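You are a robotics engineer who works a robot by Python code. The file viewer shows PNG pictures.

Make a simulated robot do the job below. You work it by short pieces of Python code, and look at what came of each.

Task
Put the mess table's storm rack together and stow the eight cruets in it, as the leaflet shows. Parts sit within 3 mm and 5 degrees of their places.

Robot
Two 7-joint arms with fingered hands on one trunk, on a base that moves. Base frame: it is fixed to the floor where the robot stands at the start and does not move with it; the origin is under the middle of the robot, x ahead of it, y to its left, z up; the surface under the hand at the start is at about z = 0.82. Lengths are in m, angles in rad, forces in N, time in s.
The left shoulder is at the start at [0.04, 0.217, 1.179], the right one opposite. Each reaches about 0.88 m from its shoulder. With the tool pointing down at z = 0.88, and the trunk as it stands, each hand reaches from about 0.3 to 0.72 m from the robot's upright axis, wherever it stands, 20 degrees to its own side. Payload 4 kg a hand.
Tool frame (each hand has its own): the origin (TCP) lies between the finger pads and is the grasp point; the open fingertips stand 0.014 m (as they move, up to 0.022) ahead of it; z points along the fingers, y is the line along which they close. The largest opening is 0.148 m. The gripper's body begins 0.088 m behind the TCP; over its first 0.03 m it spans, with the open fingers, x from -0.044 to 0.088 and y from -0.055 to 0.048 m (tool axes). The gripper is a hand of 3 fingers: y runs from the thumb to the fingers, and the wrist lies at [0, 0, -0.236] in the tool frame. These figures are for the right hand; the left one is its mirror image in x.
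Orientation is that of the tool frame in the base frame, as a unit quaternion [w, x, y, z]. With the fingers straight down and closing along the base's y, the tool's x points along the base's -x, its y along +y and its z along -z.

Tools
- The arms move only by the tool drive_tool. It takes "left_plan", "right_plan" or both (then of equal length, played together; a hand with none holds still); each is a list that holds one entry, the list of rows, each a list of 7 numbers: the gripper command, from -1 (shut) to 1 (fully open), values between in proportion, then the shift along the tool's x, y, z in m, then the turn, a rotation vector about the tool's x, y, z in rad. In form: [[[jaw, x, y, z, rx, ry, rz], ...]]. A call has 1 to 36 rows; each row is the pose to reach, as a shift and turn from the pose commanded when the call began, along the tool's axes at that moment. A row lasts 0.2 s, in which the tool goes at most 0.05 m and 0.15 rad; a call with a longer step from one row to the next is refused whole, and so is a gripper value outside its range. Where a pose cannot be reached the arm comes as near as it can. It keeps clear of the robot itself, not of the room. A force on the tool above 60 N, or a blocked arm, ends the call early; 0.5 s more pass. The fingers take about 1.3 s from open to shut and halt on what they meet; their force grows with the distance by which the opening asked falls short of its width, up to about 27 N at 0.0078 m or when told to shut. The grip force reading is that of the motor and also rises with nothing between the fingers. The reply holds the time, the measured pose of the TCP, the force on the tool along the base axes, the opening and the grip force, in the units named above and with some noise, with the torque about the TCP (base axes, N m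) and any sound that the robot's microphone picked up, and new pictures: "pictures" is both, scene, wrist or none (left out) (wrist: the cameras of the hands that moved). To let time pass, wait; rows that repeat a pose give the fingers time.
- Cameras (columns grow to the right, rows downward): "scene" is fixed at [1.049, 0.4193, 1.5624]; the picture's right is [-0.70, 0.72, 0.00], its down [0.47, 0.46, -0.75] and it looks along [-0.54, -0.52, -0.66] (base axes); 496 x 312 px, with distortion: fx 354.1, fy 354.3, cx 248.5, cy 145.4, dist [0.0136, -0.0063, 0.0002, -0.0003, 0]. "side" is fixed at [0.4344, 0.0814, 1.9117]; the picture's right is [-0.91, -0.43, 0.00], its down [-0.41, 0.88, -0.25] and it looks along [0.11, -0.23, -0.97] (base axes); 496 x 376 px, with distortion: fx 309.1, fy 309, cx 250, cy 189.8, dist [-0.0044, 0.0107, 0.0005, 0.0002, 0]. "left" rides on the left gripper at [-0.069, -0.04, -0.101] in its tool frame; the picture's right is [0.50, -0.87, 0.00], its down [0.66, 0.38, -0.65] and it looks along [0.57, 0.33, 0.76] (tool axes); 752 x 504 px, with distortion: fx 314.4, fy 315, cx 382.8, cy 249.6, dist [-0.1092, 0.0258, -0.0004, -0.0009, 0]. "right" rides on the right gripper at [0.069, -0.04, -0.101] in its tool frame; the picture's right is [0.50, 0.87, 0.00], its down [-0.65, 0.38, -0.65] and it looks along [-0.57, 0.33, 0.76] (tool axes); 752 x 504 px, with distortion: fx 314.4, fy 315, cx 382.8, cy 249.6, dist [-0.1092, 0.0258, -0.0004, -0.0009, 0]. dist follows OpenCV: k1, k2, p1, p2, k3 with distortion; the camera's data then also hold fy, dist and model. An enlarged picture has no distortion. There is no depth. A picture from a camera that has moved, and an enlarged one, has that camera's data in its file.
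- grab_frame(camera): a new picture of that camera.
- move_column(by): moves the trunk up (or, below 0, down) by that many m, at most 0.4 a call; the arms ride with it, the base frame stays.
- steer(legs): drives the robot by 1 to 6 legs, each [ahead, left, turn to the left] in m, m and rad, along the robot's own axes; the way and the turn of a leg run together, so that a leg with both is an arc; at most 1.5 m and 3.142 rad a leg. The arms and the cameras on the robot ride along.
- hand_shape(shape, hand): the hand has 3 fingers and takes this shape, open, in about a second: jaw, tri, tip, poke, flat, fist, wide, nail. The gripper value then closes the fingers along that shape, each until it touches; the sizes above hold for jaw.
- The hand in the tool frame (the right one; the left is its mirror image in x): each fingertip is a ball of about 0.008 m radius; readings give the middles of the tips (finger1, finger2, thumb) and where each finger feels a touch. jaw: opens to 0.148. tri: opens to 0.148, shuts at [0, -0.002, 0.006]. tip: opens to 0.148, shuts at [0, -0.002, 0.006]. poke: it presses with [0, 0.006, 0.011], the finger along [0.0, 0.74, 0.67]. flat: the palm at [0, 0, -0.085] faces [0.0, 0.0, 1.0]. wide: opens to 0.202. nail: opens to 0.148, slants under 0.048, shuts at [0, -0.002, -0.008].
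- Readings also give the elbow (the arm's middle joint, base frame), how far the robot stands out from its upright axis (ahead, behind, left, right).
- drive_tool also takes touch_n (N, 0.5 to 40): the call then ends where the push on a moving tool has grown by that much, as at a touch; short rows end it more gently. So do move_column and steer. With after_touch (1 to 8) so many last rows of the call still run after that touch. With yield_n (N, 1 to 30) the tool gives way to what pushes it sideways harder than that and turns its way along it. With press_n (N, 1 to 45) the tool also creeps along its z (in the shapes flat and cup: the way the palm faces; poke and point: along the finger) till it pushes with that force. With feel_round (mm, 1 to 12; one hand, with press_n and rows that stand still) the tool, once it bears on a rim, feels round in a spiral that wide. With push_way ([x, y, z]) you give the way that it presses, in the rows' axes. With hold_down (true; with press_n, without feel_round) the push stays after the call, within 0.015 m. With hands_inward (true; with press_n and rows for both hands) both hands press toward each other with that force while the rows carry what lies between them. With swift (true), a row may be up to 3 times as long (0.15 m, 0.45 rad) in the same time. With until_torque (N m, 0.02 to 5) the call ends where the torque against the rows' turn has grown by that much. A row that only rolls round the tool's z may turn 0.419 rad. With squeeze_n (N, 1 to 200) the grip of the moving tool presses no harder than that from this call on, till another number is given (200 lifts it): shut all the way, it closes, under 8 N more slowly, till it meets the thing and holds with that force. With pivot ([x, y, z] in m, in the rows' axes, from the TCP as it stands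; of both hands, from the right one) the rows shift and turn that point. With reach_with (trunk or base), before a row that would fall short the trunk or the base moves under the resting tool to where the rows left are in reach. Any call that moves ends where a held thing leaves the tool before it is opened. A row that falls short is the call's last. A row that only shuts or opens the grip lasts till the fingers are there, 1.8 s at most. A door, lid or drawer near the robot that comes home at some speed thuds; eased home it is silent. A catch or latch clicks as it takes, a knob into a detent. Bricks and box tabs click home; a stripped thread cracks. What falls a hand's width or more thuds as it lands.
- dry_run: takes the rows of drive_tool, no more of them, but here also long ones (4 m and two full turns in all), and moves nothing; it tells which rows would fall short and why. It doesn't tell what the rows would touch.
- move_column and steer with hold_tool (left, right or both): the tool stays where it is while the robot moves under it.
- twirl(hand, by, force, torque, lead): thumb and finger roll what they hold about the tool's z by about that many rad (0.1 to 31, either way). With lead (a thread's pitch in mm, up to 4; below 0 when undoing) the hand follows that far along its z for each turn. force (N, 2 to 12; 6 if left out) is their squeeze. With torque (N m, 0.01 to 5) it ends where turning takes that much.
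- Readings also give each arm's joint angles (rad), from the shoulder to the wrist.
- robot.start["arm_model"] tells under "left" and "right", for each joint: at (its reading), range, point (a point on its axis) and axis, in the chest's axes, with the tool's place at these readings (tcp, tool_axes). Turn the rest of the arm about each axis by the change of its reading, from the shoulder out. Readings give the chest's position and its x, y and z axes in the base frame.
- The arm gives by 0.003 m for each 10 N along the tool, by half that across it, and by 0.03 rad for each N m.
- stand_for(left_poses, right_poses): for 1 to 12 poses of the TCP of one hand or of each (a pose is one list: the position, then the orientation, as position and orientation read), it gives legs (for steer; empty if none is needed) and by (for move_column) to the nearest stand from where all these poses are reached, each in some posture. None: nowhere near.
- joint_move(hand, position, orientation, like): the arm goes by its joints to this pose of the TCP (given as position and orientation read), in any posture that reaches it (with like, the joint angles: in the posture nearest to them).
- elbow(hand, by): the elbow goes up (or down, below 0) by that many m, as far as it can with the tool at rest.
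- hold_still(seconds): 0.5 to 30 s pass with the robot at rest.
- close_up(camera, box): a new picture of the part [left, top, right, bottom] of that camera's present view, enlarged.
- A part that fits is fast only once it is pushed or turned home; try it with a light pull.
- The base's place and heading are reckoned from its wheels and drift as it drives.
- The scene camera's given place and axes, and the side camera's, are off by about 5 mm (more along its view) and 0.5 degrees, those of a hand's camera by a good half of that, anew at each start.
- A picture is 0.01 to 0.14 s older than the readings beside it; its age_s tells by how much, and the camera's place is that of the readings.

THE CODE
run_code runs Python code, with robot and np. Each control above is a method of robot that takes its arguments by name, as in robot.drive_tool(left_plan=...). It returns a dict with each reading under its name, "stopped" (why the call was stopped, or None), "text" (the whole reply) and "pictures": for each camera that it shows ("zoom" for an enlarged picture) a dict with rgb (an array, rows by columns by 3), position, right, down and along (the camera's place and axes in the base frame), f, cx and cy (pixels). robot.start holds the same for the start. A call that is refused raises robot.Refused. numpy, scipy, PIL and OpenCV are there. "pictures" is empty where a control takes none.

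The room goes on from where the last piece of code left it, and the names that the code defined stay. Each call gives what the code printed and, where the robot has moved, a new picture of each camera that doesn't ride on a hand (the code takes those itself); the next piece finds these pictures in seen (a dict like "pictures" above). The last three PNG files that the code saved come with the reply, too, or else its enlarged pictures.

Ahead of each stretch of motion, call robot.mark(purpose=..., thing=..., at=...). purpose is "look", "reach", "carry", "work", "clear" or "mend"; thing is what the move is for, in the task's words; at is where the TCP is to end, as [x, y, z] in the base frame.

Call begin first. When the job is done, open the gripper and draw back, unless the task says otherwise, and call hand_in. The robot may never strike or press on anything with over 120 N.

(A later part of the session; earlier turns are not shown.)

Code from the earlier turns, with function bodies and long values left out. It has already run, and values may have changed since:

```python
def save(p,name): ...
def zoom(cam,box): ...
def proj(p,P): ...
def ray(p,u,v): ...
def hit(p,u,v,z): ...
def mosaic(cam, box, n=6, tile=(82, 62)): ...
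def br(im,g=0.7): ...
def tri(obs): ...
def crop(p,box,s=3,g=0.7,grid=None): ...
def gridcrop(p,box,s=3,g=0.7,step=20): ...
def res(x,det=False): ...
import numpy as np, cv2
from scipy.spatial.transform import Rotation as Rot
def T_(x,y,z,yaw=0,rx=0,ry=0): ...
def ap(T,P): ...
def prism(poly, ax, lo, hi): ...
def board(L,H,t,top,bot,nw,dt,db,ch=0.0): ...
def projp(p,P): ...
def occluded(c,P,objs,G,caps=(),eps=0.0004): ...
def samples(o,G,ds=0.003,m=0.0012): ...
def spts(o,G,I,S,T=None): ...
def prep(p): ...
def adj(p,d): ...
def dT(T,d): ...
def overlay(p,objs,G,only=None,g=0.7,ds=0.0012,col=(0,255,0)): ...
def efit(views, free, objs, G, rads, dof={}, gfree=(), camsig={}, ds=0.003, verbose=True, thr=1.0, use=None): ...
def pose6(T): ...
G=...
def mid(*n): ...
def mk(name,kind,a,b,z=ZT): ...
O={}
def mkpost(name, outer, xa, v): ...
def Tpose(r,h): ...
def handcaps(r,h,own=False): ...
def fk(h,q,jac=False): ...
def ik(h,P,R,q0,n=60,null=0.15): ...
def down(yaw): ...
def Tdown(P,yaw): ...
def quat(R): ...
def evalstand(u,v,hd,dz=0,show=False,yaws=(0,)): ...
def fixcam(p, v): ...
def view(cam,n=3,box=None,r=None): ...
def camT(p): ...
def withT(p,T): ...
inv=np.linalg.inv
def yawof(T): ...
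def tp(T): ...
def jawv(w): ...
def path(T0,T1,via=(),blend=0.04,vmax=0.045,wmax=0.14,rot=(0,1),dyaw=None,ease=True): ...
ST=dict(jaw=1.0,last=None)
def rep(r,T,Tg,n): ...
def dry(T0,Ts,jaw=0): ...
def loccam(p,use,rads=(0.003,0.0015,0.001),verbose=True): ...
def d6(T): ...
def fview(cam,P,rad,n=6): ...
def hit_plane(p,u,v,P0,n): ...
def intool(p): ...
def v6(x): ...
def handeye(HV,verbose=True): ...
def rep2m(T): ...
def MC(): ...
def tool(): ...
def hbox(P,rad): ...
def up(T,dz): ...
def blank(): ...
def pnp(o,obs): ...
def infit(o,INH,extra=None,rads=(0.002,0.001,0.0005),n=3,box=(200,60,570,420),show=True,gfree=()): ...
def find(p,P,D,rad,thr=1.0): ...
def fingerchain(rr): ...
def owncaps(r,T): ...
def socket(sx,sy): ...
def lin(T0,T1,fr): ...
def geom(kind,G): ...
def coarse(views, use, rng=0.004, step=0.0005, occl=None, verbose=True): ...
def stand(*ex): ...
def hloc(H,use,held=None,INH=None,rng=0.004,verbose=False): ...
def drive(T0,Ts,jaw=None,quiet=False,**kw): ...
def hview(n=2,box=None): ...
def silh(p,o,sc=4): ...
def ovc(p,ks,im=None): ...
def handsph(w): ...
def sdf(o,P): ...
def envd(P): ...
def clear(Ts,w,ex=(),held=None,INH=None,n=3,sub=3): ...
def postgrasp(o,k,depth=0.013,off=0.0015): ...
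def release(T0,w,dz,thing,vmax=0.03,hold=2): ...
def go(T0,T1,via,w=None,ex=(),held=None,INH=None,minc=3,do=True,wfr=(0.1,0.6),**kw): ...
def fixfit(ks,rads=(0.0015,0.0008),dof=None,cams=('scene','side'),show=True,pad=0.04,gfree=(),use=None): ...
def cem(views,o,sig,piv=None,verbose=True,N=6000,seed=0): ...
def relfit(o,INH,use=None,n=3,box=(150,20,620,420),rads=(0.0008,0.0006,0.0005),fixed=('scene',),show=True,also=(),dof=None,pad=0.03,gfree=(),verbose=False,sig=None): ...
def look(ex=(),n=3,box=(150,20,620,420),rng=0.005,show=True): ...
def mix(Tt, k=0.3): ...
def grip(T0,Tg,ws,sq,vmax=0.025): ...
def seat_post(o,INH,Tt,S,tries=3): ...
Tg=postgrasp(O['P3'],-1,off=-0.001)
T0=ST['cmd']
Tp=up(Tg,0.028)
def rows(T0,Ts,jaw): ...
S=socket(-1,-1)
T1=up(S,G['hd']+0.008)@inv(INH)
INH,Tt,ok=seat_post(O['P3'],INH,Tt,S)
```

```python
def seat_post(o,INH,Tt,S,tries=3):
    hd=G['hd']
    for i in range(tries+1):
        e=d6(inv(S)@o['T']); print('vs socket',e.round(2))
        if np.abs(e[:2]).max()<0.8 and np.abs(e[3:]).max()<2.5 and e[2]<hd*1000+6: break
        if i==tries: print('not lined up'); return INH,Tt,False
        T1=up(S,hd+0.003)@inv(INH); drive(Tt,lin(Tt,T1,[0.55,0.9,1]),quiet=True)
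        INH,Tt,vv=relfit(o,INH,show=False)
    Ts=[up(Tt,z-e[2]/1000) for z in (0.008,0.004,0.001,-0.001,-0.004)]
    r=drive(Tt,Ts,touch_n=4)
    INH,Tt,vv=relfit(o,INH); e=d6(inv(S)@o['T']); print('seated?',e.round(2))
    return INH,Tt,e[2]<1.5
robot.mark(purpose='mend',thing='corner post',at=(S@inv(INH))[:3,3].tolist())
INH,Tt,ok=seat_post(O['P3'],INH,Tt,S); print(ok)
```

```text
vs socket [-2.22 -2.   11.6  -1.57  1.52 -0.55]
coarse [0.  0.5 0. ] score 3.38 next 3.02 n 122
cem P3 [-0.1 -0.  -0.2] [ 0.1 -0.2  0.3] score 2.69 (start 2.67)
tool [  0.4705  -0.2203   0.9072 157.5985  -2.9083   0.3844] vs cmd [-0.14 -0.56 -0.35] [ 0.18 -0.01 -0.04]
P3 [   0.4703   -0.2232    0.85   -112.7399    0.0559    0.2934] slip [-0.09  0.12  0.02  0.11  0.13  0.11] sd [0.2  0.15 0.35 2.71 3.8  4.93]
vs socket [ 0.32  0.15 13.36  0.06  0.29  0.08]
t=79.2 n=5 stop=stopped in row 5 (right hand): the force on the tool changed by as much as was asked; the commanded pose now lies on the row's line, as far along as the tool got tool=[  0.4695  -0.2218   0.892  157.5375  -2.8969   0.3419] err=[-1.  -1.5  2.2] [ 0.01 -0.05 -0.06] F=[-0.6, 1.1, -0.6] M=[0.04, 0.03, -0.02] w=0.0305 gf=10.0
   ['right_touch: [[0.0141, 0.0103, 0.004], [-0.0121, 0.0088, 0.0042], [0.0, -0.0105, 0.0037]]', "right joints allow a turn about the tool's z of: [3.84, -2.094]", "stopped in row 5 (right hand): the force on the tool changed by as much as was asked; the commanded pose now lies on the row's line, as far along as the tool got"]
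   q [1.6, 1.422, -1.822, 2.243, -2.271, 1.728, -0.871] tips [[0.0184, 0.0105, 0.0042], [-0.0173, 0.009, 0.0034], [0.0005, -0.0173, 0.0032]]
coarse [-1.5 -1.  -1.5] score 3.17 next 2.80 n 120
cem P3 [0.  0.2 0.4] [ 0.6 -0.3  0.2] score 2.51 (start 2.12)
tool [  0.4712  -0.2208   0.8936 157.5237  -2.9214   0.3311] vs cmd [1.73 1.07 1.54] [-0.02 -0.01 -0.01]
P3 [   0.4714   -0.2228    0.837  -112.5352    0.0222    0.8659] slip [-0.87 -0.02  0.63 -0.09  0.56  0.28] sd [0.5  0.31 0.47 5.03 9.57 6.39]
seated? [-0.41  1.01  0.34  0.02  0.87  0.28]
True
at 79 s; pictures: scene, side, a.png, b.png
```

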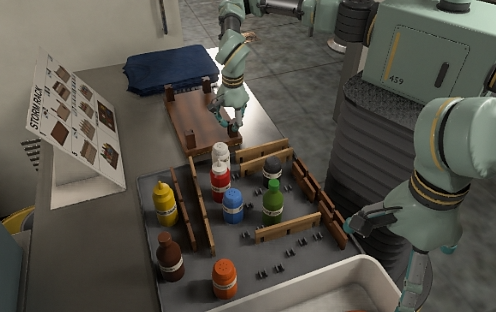

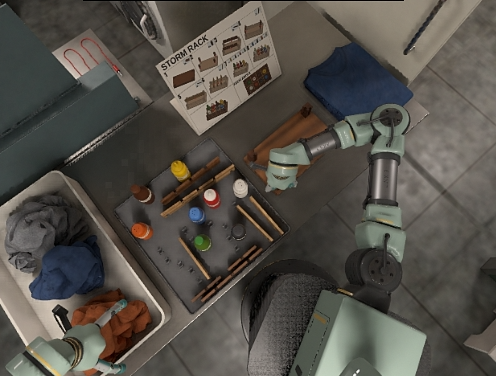

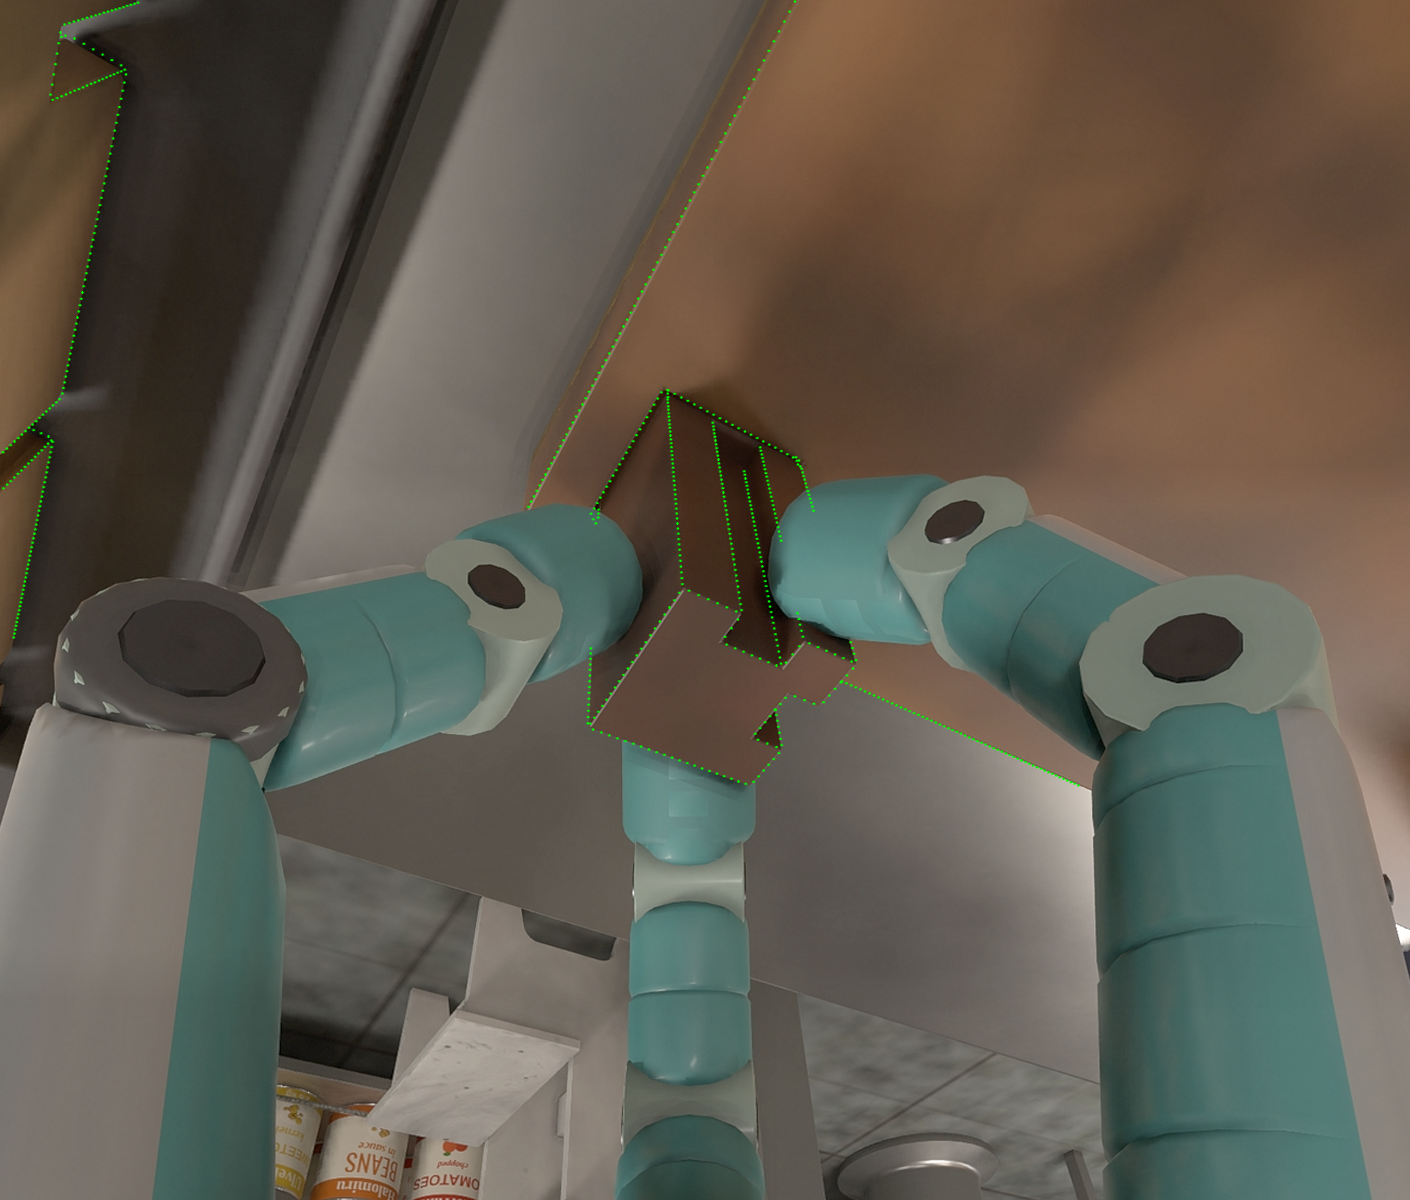

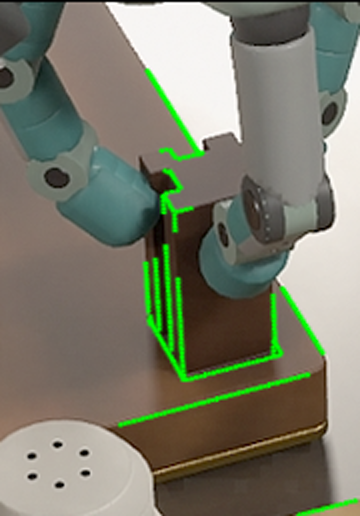

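```python
def boardgrasp(o,s,flip,depth=0.013,yc=-0.003):
    # tool x along board x if flip else opposite
    yaw=np.radians(pose6(o['T'])[3]+(180 if flip else 0)); T=Tdown(ap(o['T'],[s,0,G['H']-depth+0.006]),yaw); T[:3,3]-=T[:3,1]*yc; return T
O['L1']['T']=T_(*O['L1']['T'][:3,3],np.radians(pose6(O['L1']['T'])[3]))
for s in (0.03,0.034,0.038,0.042):
    T=boardgrasp(O['L1'],s,True); print('L1',s,tp(T),clear([up(T,0.12),T],0.034,ex=('L1',),sub=12))
for s in (-0.016,-0.018,-0.020,-0.022):
    T=boardgrasp(O['L2'],s,True); print('L2',s,tp(T),clear([up(T,0.12),T],0.034,ex=('L2',),sub=12))
for k in ('E1','E2','SP','D1','D2','D3'):
    for s in ((0,0.02,-0.02) if k!='SP' else (0,0.02,-0.02,0.034,-0.034)):
        for fl in (True,False):
            T=boardgrasp(O[k],s,fl); print(k,s,round(tp(T)[3]),clear([up(T,0.12),T],0.032,ex=(k,'L1','L2','table')+(('E1','E2') if k[0]!='E' else ()),sub=12))
```

```text
L1 0.03 [ 0.7424 -0.1321  0.866  65.3742  0.      0.    ] [(2.5, 'must', 'thmid@1'), (10.2, 'SP', 'f2mid@1'), (24.0, 'table', 'f1tip@1')]
L1 0.034 [ 0.7407 -0.1357  0.866  65.3742  0.      0.    ] [(6.4, 'must', 'thmid@1'), (10.7, 'SP', 'f2mid@1'), (24.0, 'table', 'f1tip@1')]
L1 0.038 [ 0.7391 -0.1393  0.866  65.3742  0.      0.    ] [(10.4, 'must', 'thprox@1'), (10.9, 'SP', 'f2mid@1'), (24.0, 'table', 'f1tip@1')]
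L1 0.042 [ 0.7374 -0.143   0.866  65.3742  0.      0.    ] [(11.0, 'SP', 'f2mid@1'), (14.3, 'must', 'thprox@1'), (24.0, 'table', 'f1tip@1')]
L2 -0.016 [ 0.4861  0.1369  0.8666 65.5435  0.      0.    ] [(5.1, 'E1', 'thtip@1'), (8.0, 'E2', 'thtip@1'), (24.6, 'table', 'f1tip@1')]
L2 -0.018 [ 0.4869  0.1388  0.8666 65.5435  0.      0.    ] [(6.0, 'E2', 'thtip@1'), (7.1, 'E1', 'thtip@1'), (24.6, 'table', 'f1tip@1')]
L2 -0.02 [ 0.4877  0.1406  0.8666 65.5435  0.      0.    ] [(4.0, 'E2', 'thtip@1'), (9.1, 'E1', 'thtip@1'), (24.6, 'table', 'f1tip@1')]
L2 -0.022 [ 0.4885  0.1424  0.8666 65.5435  0.      0.    ] [(2.0, 'E2', 'thtip@1'), (11.1, 'E1', 'thtip@1'), (24.6, 'table', 'f1tip@1')]
E1 0 66 [(17.7, 'pepper', 'thmid@1'), (46.9, 'E2', 'f2mid@1'), (59.2, 'oil', 'thprox@1')]
E1 0 -114 [(10.1, 'pepper', 'f2prox@1'), (46.8, 'E2', 'f1mid@1'), (55.3, 'D2', 'f2mid@1')]
E1 0.02 66 [(1.1, 'pepper', 'thprox@1'), (41.3, 'D2', 'f1mid@1'), (64.5, 'E2', 'f2mid@1')]
E1 0.02 -114 [(12.9, 'pepper', 'f2mid@1'), (37.5, 'D2', 'f2mid@1'), (61.9, 'oil', 'f1prox@1')]
E1 -0.02 66 [(29.9, 'E2', 'f2mid@1'), (35.3, 'pepper', 'thmid@1'), (46.6, 'oil', 'thprox@1')]
E1 -0.02 -114 [(14.0, 'pepper', 'f2prox@1'), (29.8, 'E2', 'f1mid@1'), (50.6, 'D3', 'f1mid@1')]
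E2 0 66 [(12.2, 'D3', 'thtip@1'), (46.8, 'E1', 'f1mid@1'), (52.7, 'oil', 'cam@1')]
E2 0 -114 [(-10.6, 'D3', 'f2tip@1'), (47.0, 'E1', 'f2mid@1'), (51.2, 'basket', 'cam@1')]
E2 0.02 66 [(-7.8, 'D3', 'thtip@1'), (29.9, 'E1', 'f1mid@1'), (52.0, 'oil', 'cam@1')]
E2 0.02 -114 [(2.6, 'D3', 'f2tip@1'), (30.0, 'E1', 'f2mid@1'), (55.2, 'oil', 'f2prox@1')]
E2 -0.02 66 [(30.6, 'D3', 'f1tip@1'), (57.7, 'basket', 'f2prox@1'), (57.9, 'oil', 'cam@1')]
E2 -0.02 -114 [(-0.9, 'D3', 'f2mid@1'), (32.6, 'basket', 'cam@1'), (64.5, 'E1', 'f2mid@1')]
SP 0 61 [(0.9, 'must', 'thprox@1'), (1.9, 'ketch', 'f1prox@1'), (10.0, 'sugar', 'f2prox@1')]
SP 0 -119 [(-14.1, 'ketch', 'thprox@1'), (23.8, 'sugar', 'thmid@1'), (30.2, 'must', 'f1prox@1')]
SP 0.02 61 [(10.0, 'ketch', 'palm@1'), (11.2, 'must', 'thprox@1'), (17.0, 'sugar', 'f2prox@1')]
SP 0.02 -119 [(-29.0, 'ketch', 'thprox@1'), (22.2, 'must', 'f1prox@1'), (38.2, 'sugar', 'cam@1')]
SP -0.02 61 [(-7.2, 'ketch', 'f1prox@1'), (-0.2, 'must', 'thprox@1'), (10.3, 'sugar', 'f2mid@1')]
SP -0.02 -119 [(5.3, 'ketch', 'thprox@1'), (6.8, 'sugar', 'thprox@1'), (31.2, 'must', 'palm@1')]
SP 0.034 61 [(6.9, 'ketch', 'f2mid@1'), (21.6, 'must', 'thprox@1'), (25.5, 'sugar', 'f2prox@1')]
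SP 0.034 -119 [(-21.6, 'ketch', 'thprox@1'), (20.2, 'must', 'f1prox@1'), (39.4, 'sugar', 'cam@1')]
SP -0.034 61 [(-6.8, 'ketch', 'f1prox@1'), (5.2, 'must', 'thprox@1'), (14.9, 'sugar', 'f2mid@1')]
SP -0.034 -119 [(-4.1, 'sugar', 'thprox@1'), (19.1, 'ketch', 'thprox@1'), (25.5, 'must', 'f2prox@1')]
D1 0 -24 [(8.5, 'D2', 'f1tip@1'), (48.5, 'P3', 'thprox@1'), (50.4, 'pepper', 'f2mid@1')]
D1 0 156 [(-1.4, 'D2', 'thtip@1'), (27.8, 'pepper', 'thprox@1'), (50.6, 'P3', 'f1prox@1')]
D1 0.02 -24 [(7.1, 'D2', 'f1tip@1'), (46.1, 'pepper', 'f2mid@1'), (64.2, 'P3', 'thprox@1')]
D1 0.02 156 [(-2.4, 'D2', 'thtip@1'), (35.4, 'pepper', 'thprox@1'), (52.9, 'P3', 'f1prox@1')]
D1 -0.02 -24 [(10.0, 'D2', 'f1tip@1'), (33.9, 'salt', 'f2prox@1'), (36.1, 'P3', 'thprox@1')]
D1 -0.02 156 [(-0.2, 'D2', 'thtip@1'), (25.8, 'pepper', 'thprox@1'), (39.0, 'salt', 'f1prox@1')]
D2 0 -20 [(-0.9, 'D1', 'thmid@1'), (5.7, 'pepper', 'f2mid@1'), (75.7, 'salt', 'f2mid@1')]
D2 0 160 [(-14.0, 'pepper', 'thprox@1'), (9.1, 'D1', 'f2tip@1'), (43.2, 'salt', 'f1prox@1')]
D2 0.02 -20 [(-1.9, 'D1', 'thmid@1'), (-1.6, 'pepper', 'f2mid@1'), (89.7, 'salt', 'f2prox@1')]
D2 0.02 160 [(4.0, 'pepper', 'thmid@1'), (7.6, 'D1', 'f2tip@1'), (61.9, 'salt', 'f1prox@1')]
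D2 -0.02 -20 [(0.3, 'D1', 'thmid@1'), (13.1, 'pepper', 'f1tip@1'), (57.3, 'ketch', 'f2prox@1')]
D2 -0.02 160 [(-20.8, 'pepper', 'thprox@1'), (10.5, 'D1', 'f2tip@1'), (25.7, 'salt', 'f1prox@1')]
D3 0 -26 [(-15.6, 'oil', 'thmid@1'), (82.3, 'sugar', 'thprox@1'), (84.0, 'pepper', 'thprox@1')]
D3 0 154 [(-0.9, 'oil', 'f1mid@1'), (53.9, 'sugar', 'f1prox@1'), (98.3, 'chilli', 'cam@1')]
D3 0.02 -26 [(3.6, 'oil', 'thprox@1'), (81.7, 'pepper', 'thprox@1'), (101.0, 'sugar', 'thprox@1')]
D3 0.02 154 [(-10.6, 'oil', 'f1prox@1'), (68.7, 'sugar', 'f1prox@1'), (101.4, 'basket', 'thprox@1')]
D3 -0.02 -26 [(-30.6, 'oil', 'thprox@1'), (64.2, 'sugar', 'thprox@1'), (89.5, 'pepper', 'thprox@1')]
D3 -0.02 154 [(-3.6, 'oil', 'palm@1'), (41.5, 'sugar', 'f1prox@1'), (82.8, 'chilli', 'cam@1')]
at 79 s; pictures: none, as the robot has not moved
```

```python
r=release(Tt,0.050,0.045,'corner post'); O['P3']['T']=socket(-1,-1)
Tg=boardgrasp(O['L1'],0.036,True); T0=ST['cmd']; Tp=up(Tg,0.035)
robot.mark(purpose='reach',thing='long rail',at=Tg[:3,3].tolist())
r=go(T0,Tp,[[*T0[:2,3],0.975],[0.66,-0.2,0.985],[*Tg[:2,3],0.985]],w=0.034,rot=(0.03,0.75),blend=0.05)
Tt,h=look()
vv=fixfit(['P1','P2','P3','P4'],use=[O[k] for k in('P1','P2','P3','P4')])
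for k,s in dict(P1=(-1,1),P4=(1,1),P2=(1,-1),P3=(-1,-1)).items(): print(k,d6(inv(socket(*s))@O[k]['T']).round(2),(ap(inv(O['base']['T'])@O[k]['T'],[0,0,G['hp']])*1000).round(1))
```

```text
17 rows; clearance [(8.8, 'must', 'thmid@17'), (15.9, 'L1', 'f1tip@17'), (26.1, 'P3', 'f2tip@0'), (27.8, 'SP', 'f2tip@17')] every row is in reach
t=86.1 n=17 stop=None tool=[ 0.7397 -0.1368  0.8967 65.3056 -0.4037  0.1126] err=[-0.2  0.7 -4.3] [-0.4   0.11 -0.07] F=[-0.1, -0.5, -0.4] M=[-0.01, -0.04, -0.01] w=0.0346 gf=0.1
   ["right joints allow a turn about the tool's z of: [2.967, -3.491]"]
   q [1.44, 0.698, -1.499, 1.206, -2.251, 1.845, 0.353] tips [[0.0208, 0.012, 0.0051], [-0.0226, 0.0131, 0.0052], [-0.0001, -0.025, 0.0057]]
coarse [0.5 0.5 2. ] score 3.01 next 2.80 n 514
tool [ 0.7393 -0.1378  0.8987 65.2885 -0.2981  0.1591] vs cmd [-0.6 -0.3 -2.3]
P2/side n193 0.06 | P3/scene n166 0.07 | P3/side n124 0.13 | P4/side n235 0.09
P1 [-0.57  0.2   0.    0.21  0.14 -0.64] [-135.9   68.3   54.1]
P4 [-0.21 -0.23  0.27  0.    0.31  0.54] [135.7  68.2  54.4]
P2 [ 0.35  0.19  0.11  0.02  0.17 -0.7 ] [135.7 -67.4  54.2]
P3 [ 0.49  0.4  -0.09 -0.01 -0.01  0.47] [-135.4  -67.5   54. ]
at 86 s; pictures: scene, side, a.png, b.png, c.png
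```

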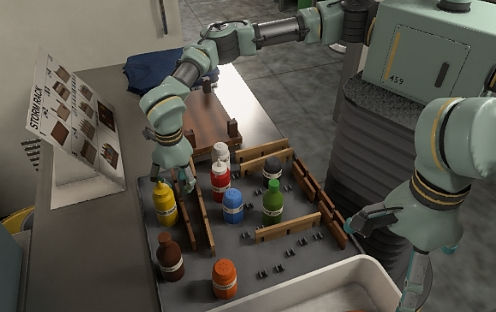

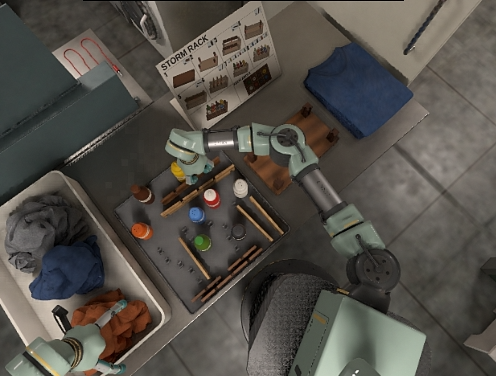

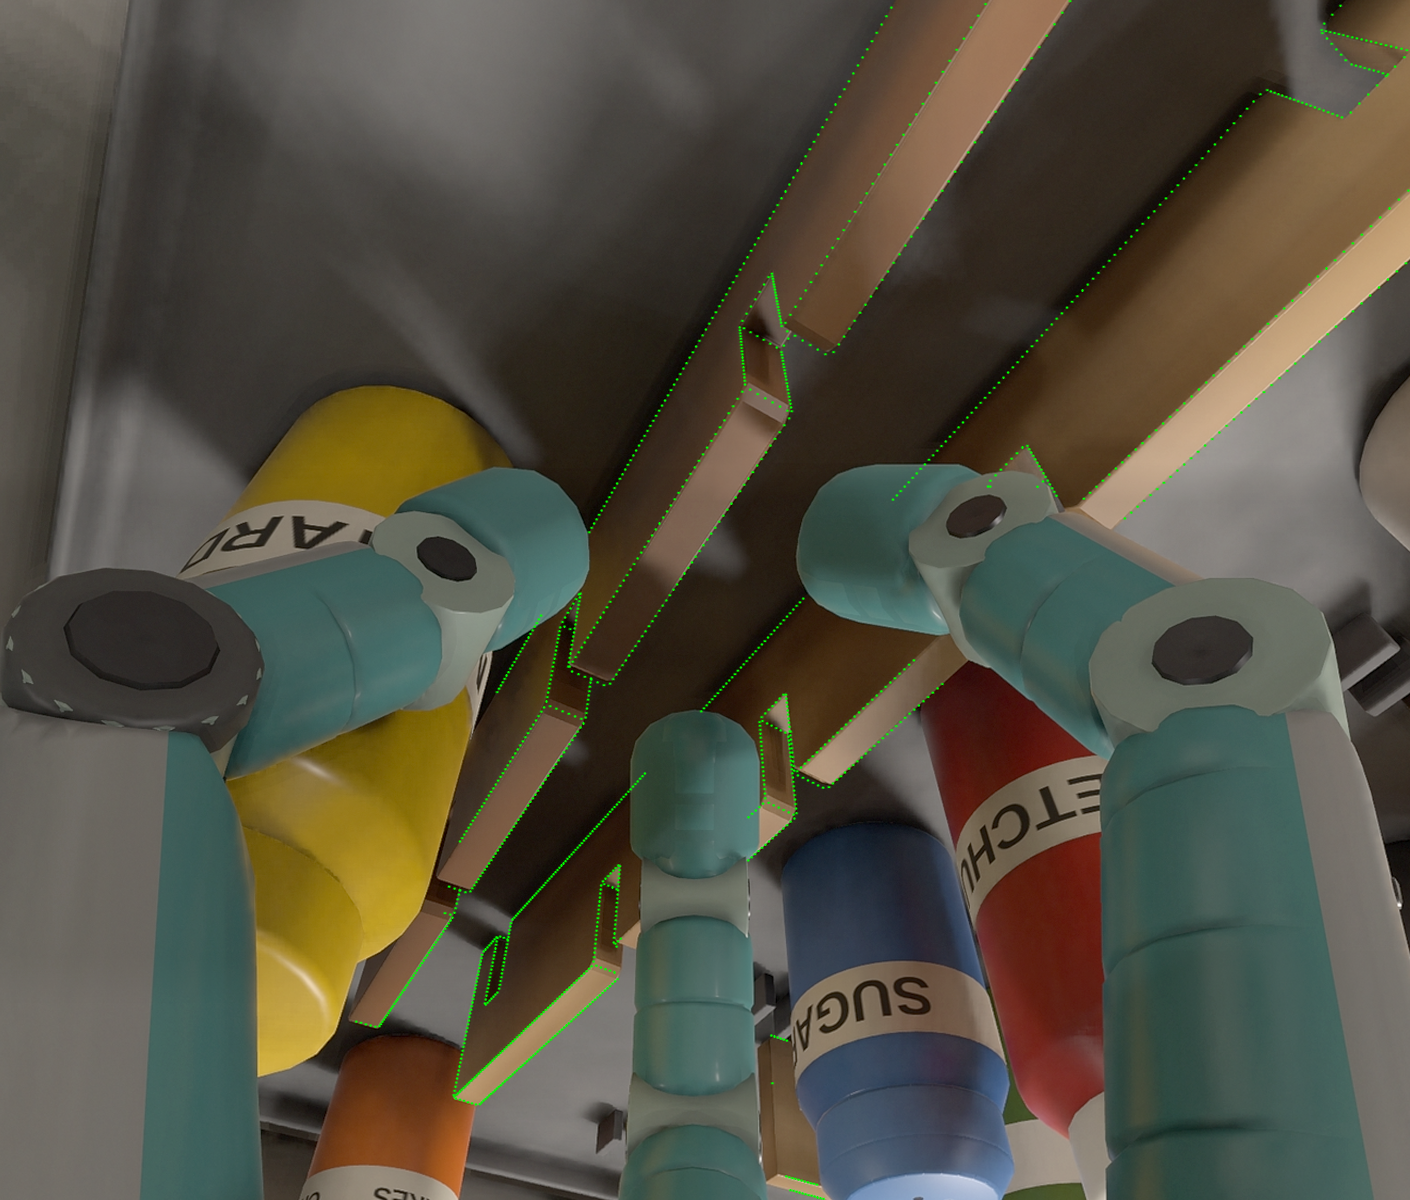

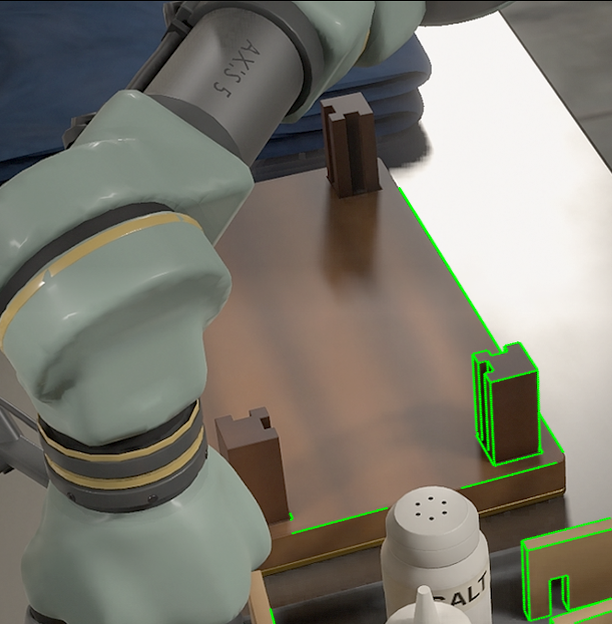

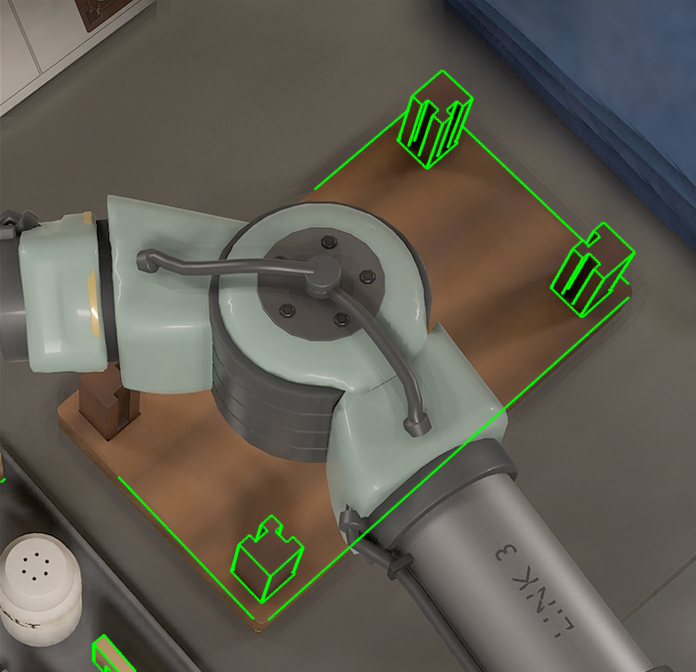

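```python
r=grip(mix(Tt,0.15),Tg,[0.021,0.015,0.011],14)
INH,Tt,vv=relfit(O['L1'],inv(Tg)@O['L1']['T'],sig=[0.002,0.002,0.002,0.03,0.03,0.015],fixed=('scene','side'),box=(150,0,620,420)); print(INH)
```

```text
t=89.6 n=7 stop=None tool=[ 0.7412 -0.1378  0.8644 65.3323 -0.3666  0.1026] err=[ 1.3 -0.3 -1.6] [-0.37  0.1  -0.04] F=[0.2, -0.5, -0.2] M=[0.01, -0.02, -0.03] w=0.0146 gf=13.4
   ['right_mean force: [-0.12, 0.0, 0.03]', 'right_touch: [[0.0041, 0.0004, 0.0035], [-0.0051, 0.0012, 0.0025], [-0.0003, -0.0091, 0.0037]]', "right joints allow a turn about the tool's z of: [2.967, -3.491]"]
   q [1.379, 0.681, -1.489, 1.168, -2.253, 1.778, 0.363] tips [[0.0059, 0.0051, 0.0029], [-0.0073, 0.0051, 0.0033], [0.0001, -0.0142, 0.0056]]
coarse [-1.   1.   0.5] score 2.94 next 2.78 n 209
cem L1 [ 1.8 -0.   0.1] [1.6 2.7 0.4] score 2.80 (start 1.93)
tool [ 0.7407 -0.1385  0.8656 65.2684 -0.2162  0.1853] vs cmd [ 0.84 -0.93 -0.46] [-0.22  0.19 -0.11]
L1 [   0.758    -0.1063    0.826  -114.2182   -3.2074   -0.1321] slip [-0.64 -0.69  0.85 -3.13  0.13  0.52] sd [0.09 0.17 0.22 2.35 1.78 0.66]
[[ 1.     -0.0091  0.002  -0.0366]
 [-0.009  -0.9985 -0.0546 -0.0023]
 [ 0.0025  0.0546 -0.9985  0.0394]
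 [ 0.      0.      0.      1.    ]]
at 90 s; pictures: scene, side, a.png, b.png, c.png
```

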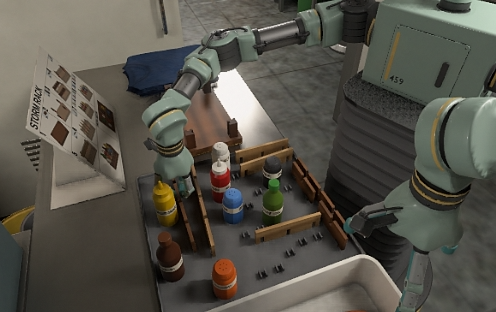

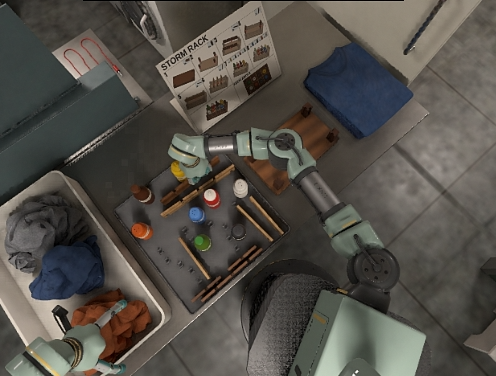

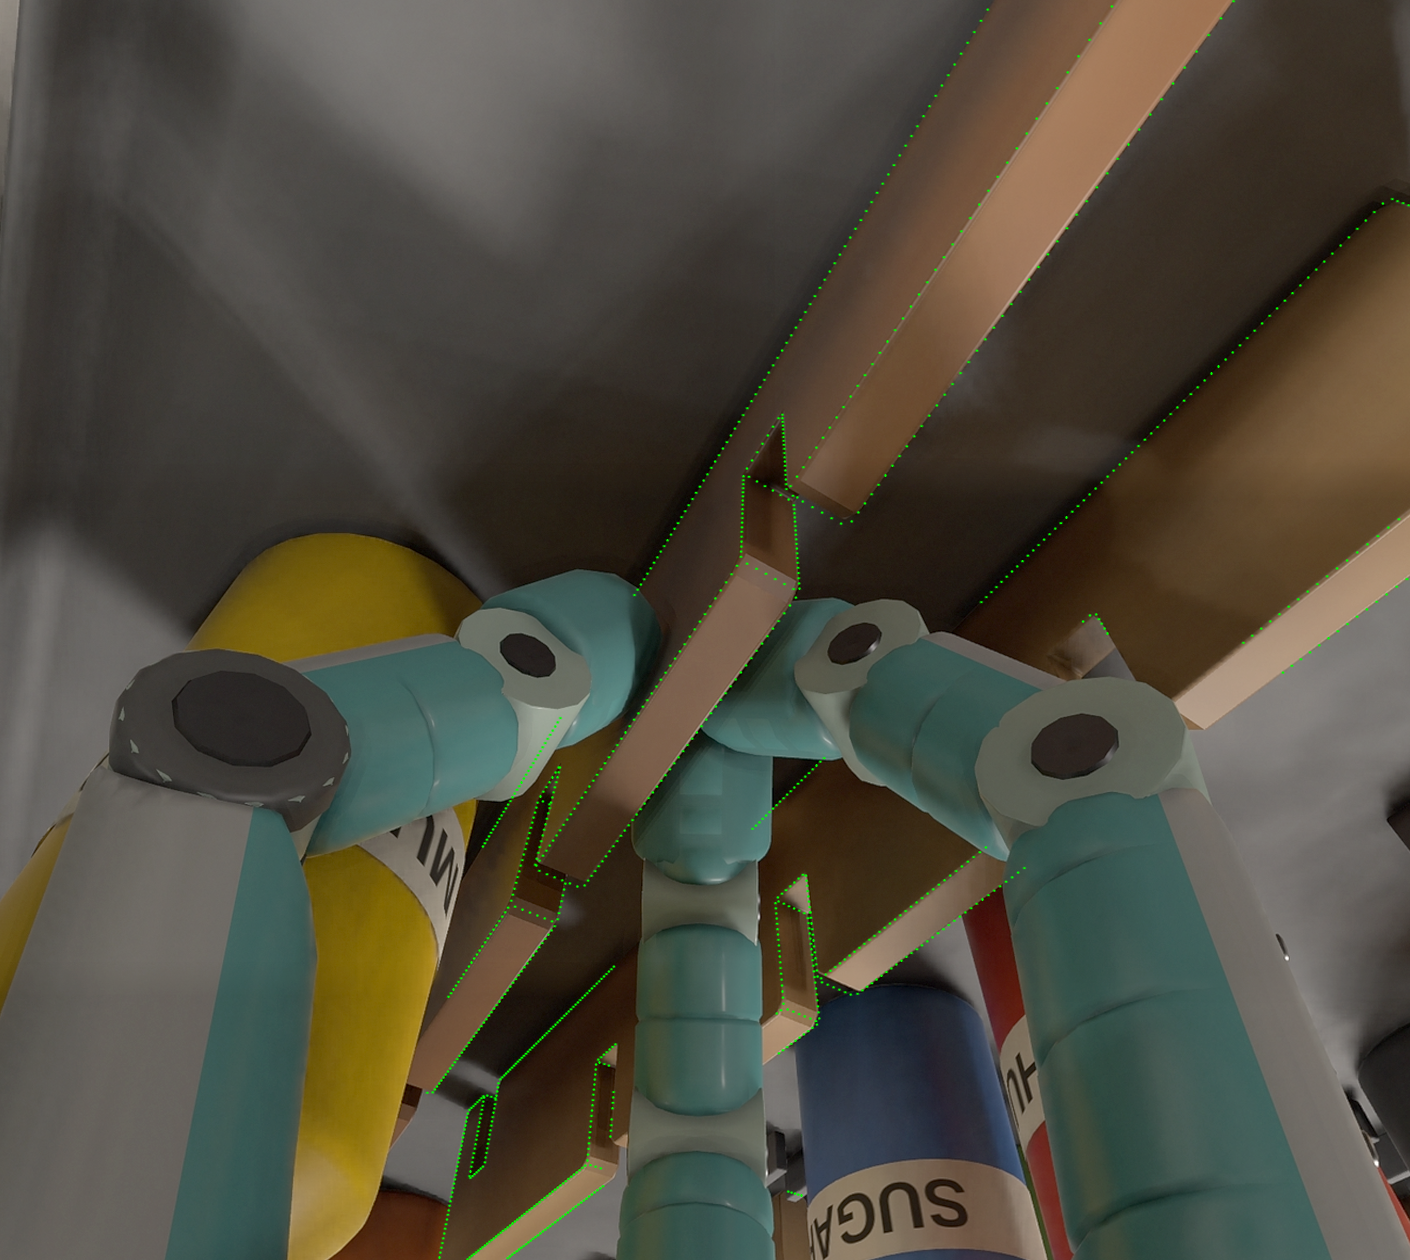

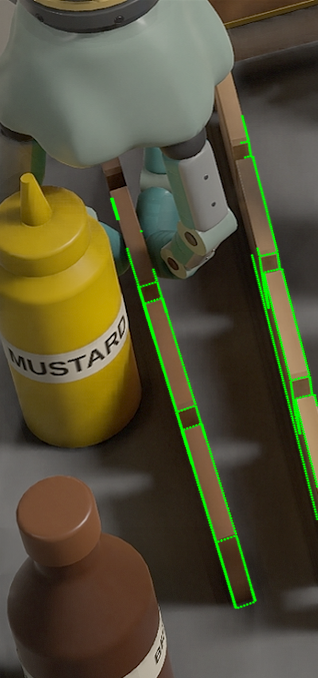

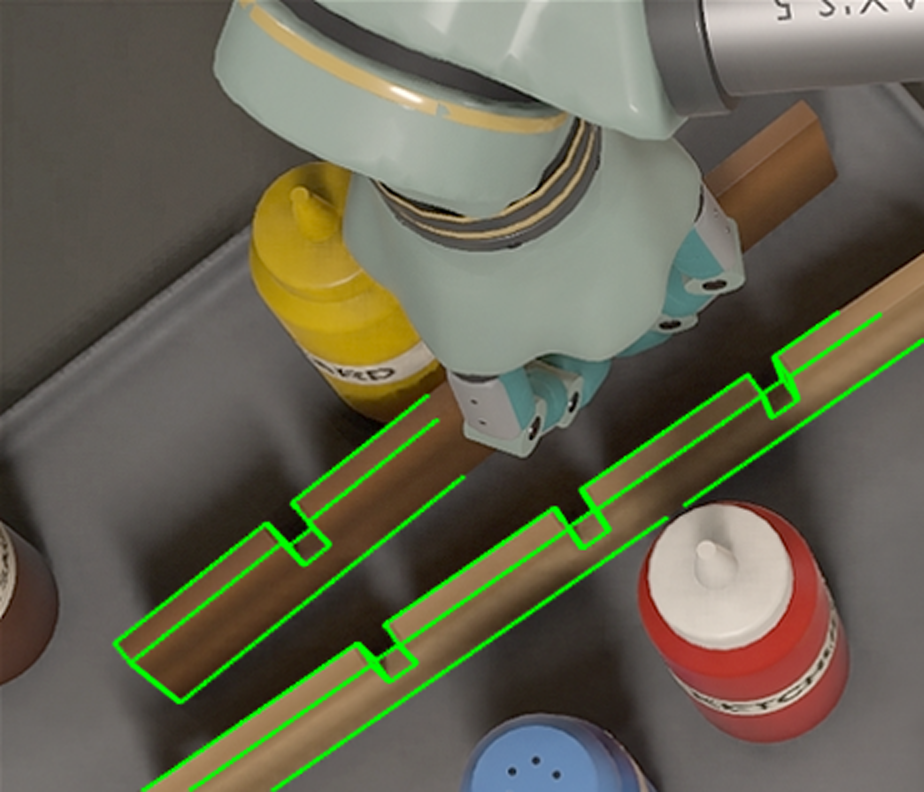

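```python
def slot(kind,k):
    B=O['base']['T']; p=G['p']; q=G['q']
    if kind=='long': return B@T_(0,k*q,0,0)
    if kind=='end': return B@T_(k*2*p,0,0,np.pi/2)
    if kind=='spine': return B@T_(0,0,0,0)
    if kind=='div': return B@T_(k*p,0,0,np.pi/2)
S=slot('long',1)
robot.mark(purpose='carry',thing='long rail',at=(S@inv(INH))[:3,3].tolist())
T1=up(Tt,0.06); r=go(Tt,T1,[],held=O['L1'],INH=INH,minc=-2,vmax=0.025)
INH,Tt,vv=relfit(O['L1'],INH,sig=[0.002,0.002,0.002,0.03,0.03,0.015],fixed=('scene','side'),box=(150,0,620,420)); print(INH)
```

```text
5 rows; clearance [(-1.5, 'table', 'held@0'), (8.3, 'must', 'thprox@0'), (15.6, 'SP', 'f2mid@0'), (34.9, 'brown', 'held@1')] every row is in reach
t=91.1 n=5 stop=None tool=[ 0.7398 -0.1383  0.925  65.3206 -0.3838  0.1613] err=[-0.9  0.1 -0.5] [-0.17 -0.02  0.05] F=[-1.6, -0.2, -0.8] M=[0.0, 0.01, 0.0] w=0.0154 gf=13.8
   ['right_touch: [[0.0021, 0.0018, 0.0034], -, [0.0005, -0.0095, 0.0032]]', "right joints allow a turn about the tool's z of: [2.967, -3.316]"]
   q [1.499, 0.705, -1.517, 1.218, -2.239, 1.894, 0.335] tips [[0.005, 0.0044, 0.0032], [-0.0065, 0.0053, 0.0025], [0.0001, -0.0142, 0.0056]]
coarse [2. 0. 0.] score 3.30 next 2.93 n 284
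cem L1 [ 0.1  0.5 -0.5] [-3.3  1.5 -0.5] score 2.72 (start 1.77)
tool [ 0.7391 -0.1384  0.926  65.2923 -0.3386  0.1775] vs cmd [-1.68  0.03  0.45] [-0.12 -0.01  0.02]
L1 [   0.7556   -0.1086    0.8841 -114.553    -3.2187   -4.1484] slip [ 2.41  0.36 -2.29 -0.08 -3.88 -0.58] sd [0.08 0.14 0.2  1.77 1.5  0.56]
[[ 0.9978  0.001  -0.0658 -0.0342]
 [-0.0027 -0.9984 -0.0556 -0.0026]
 [-0.0657  0.0557 -0.9963  0.0417]
 [ 0.      0.      0.      1.    ]]
at 91 s; pictures: scene, side, a.png, b.png, c.png
```

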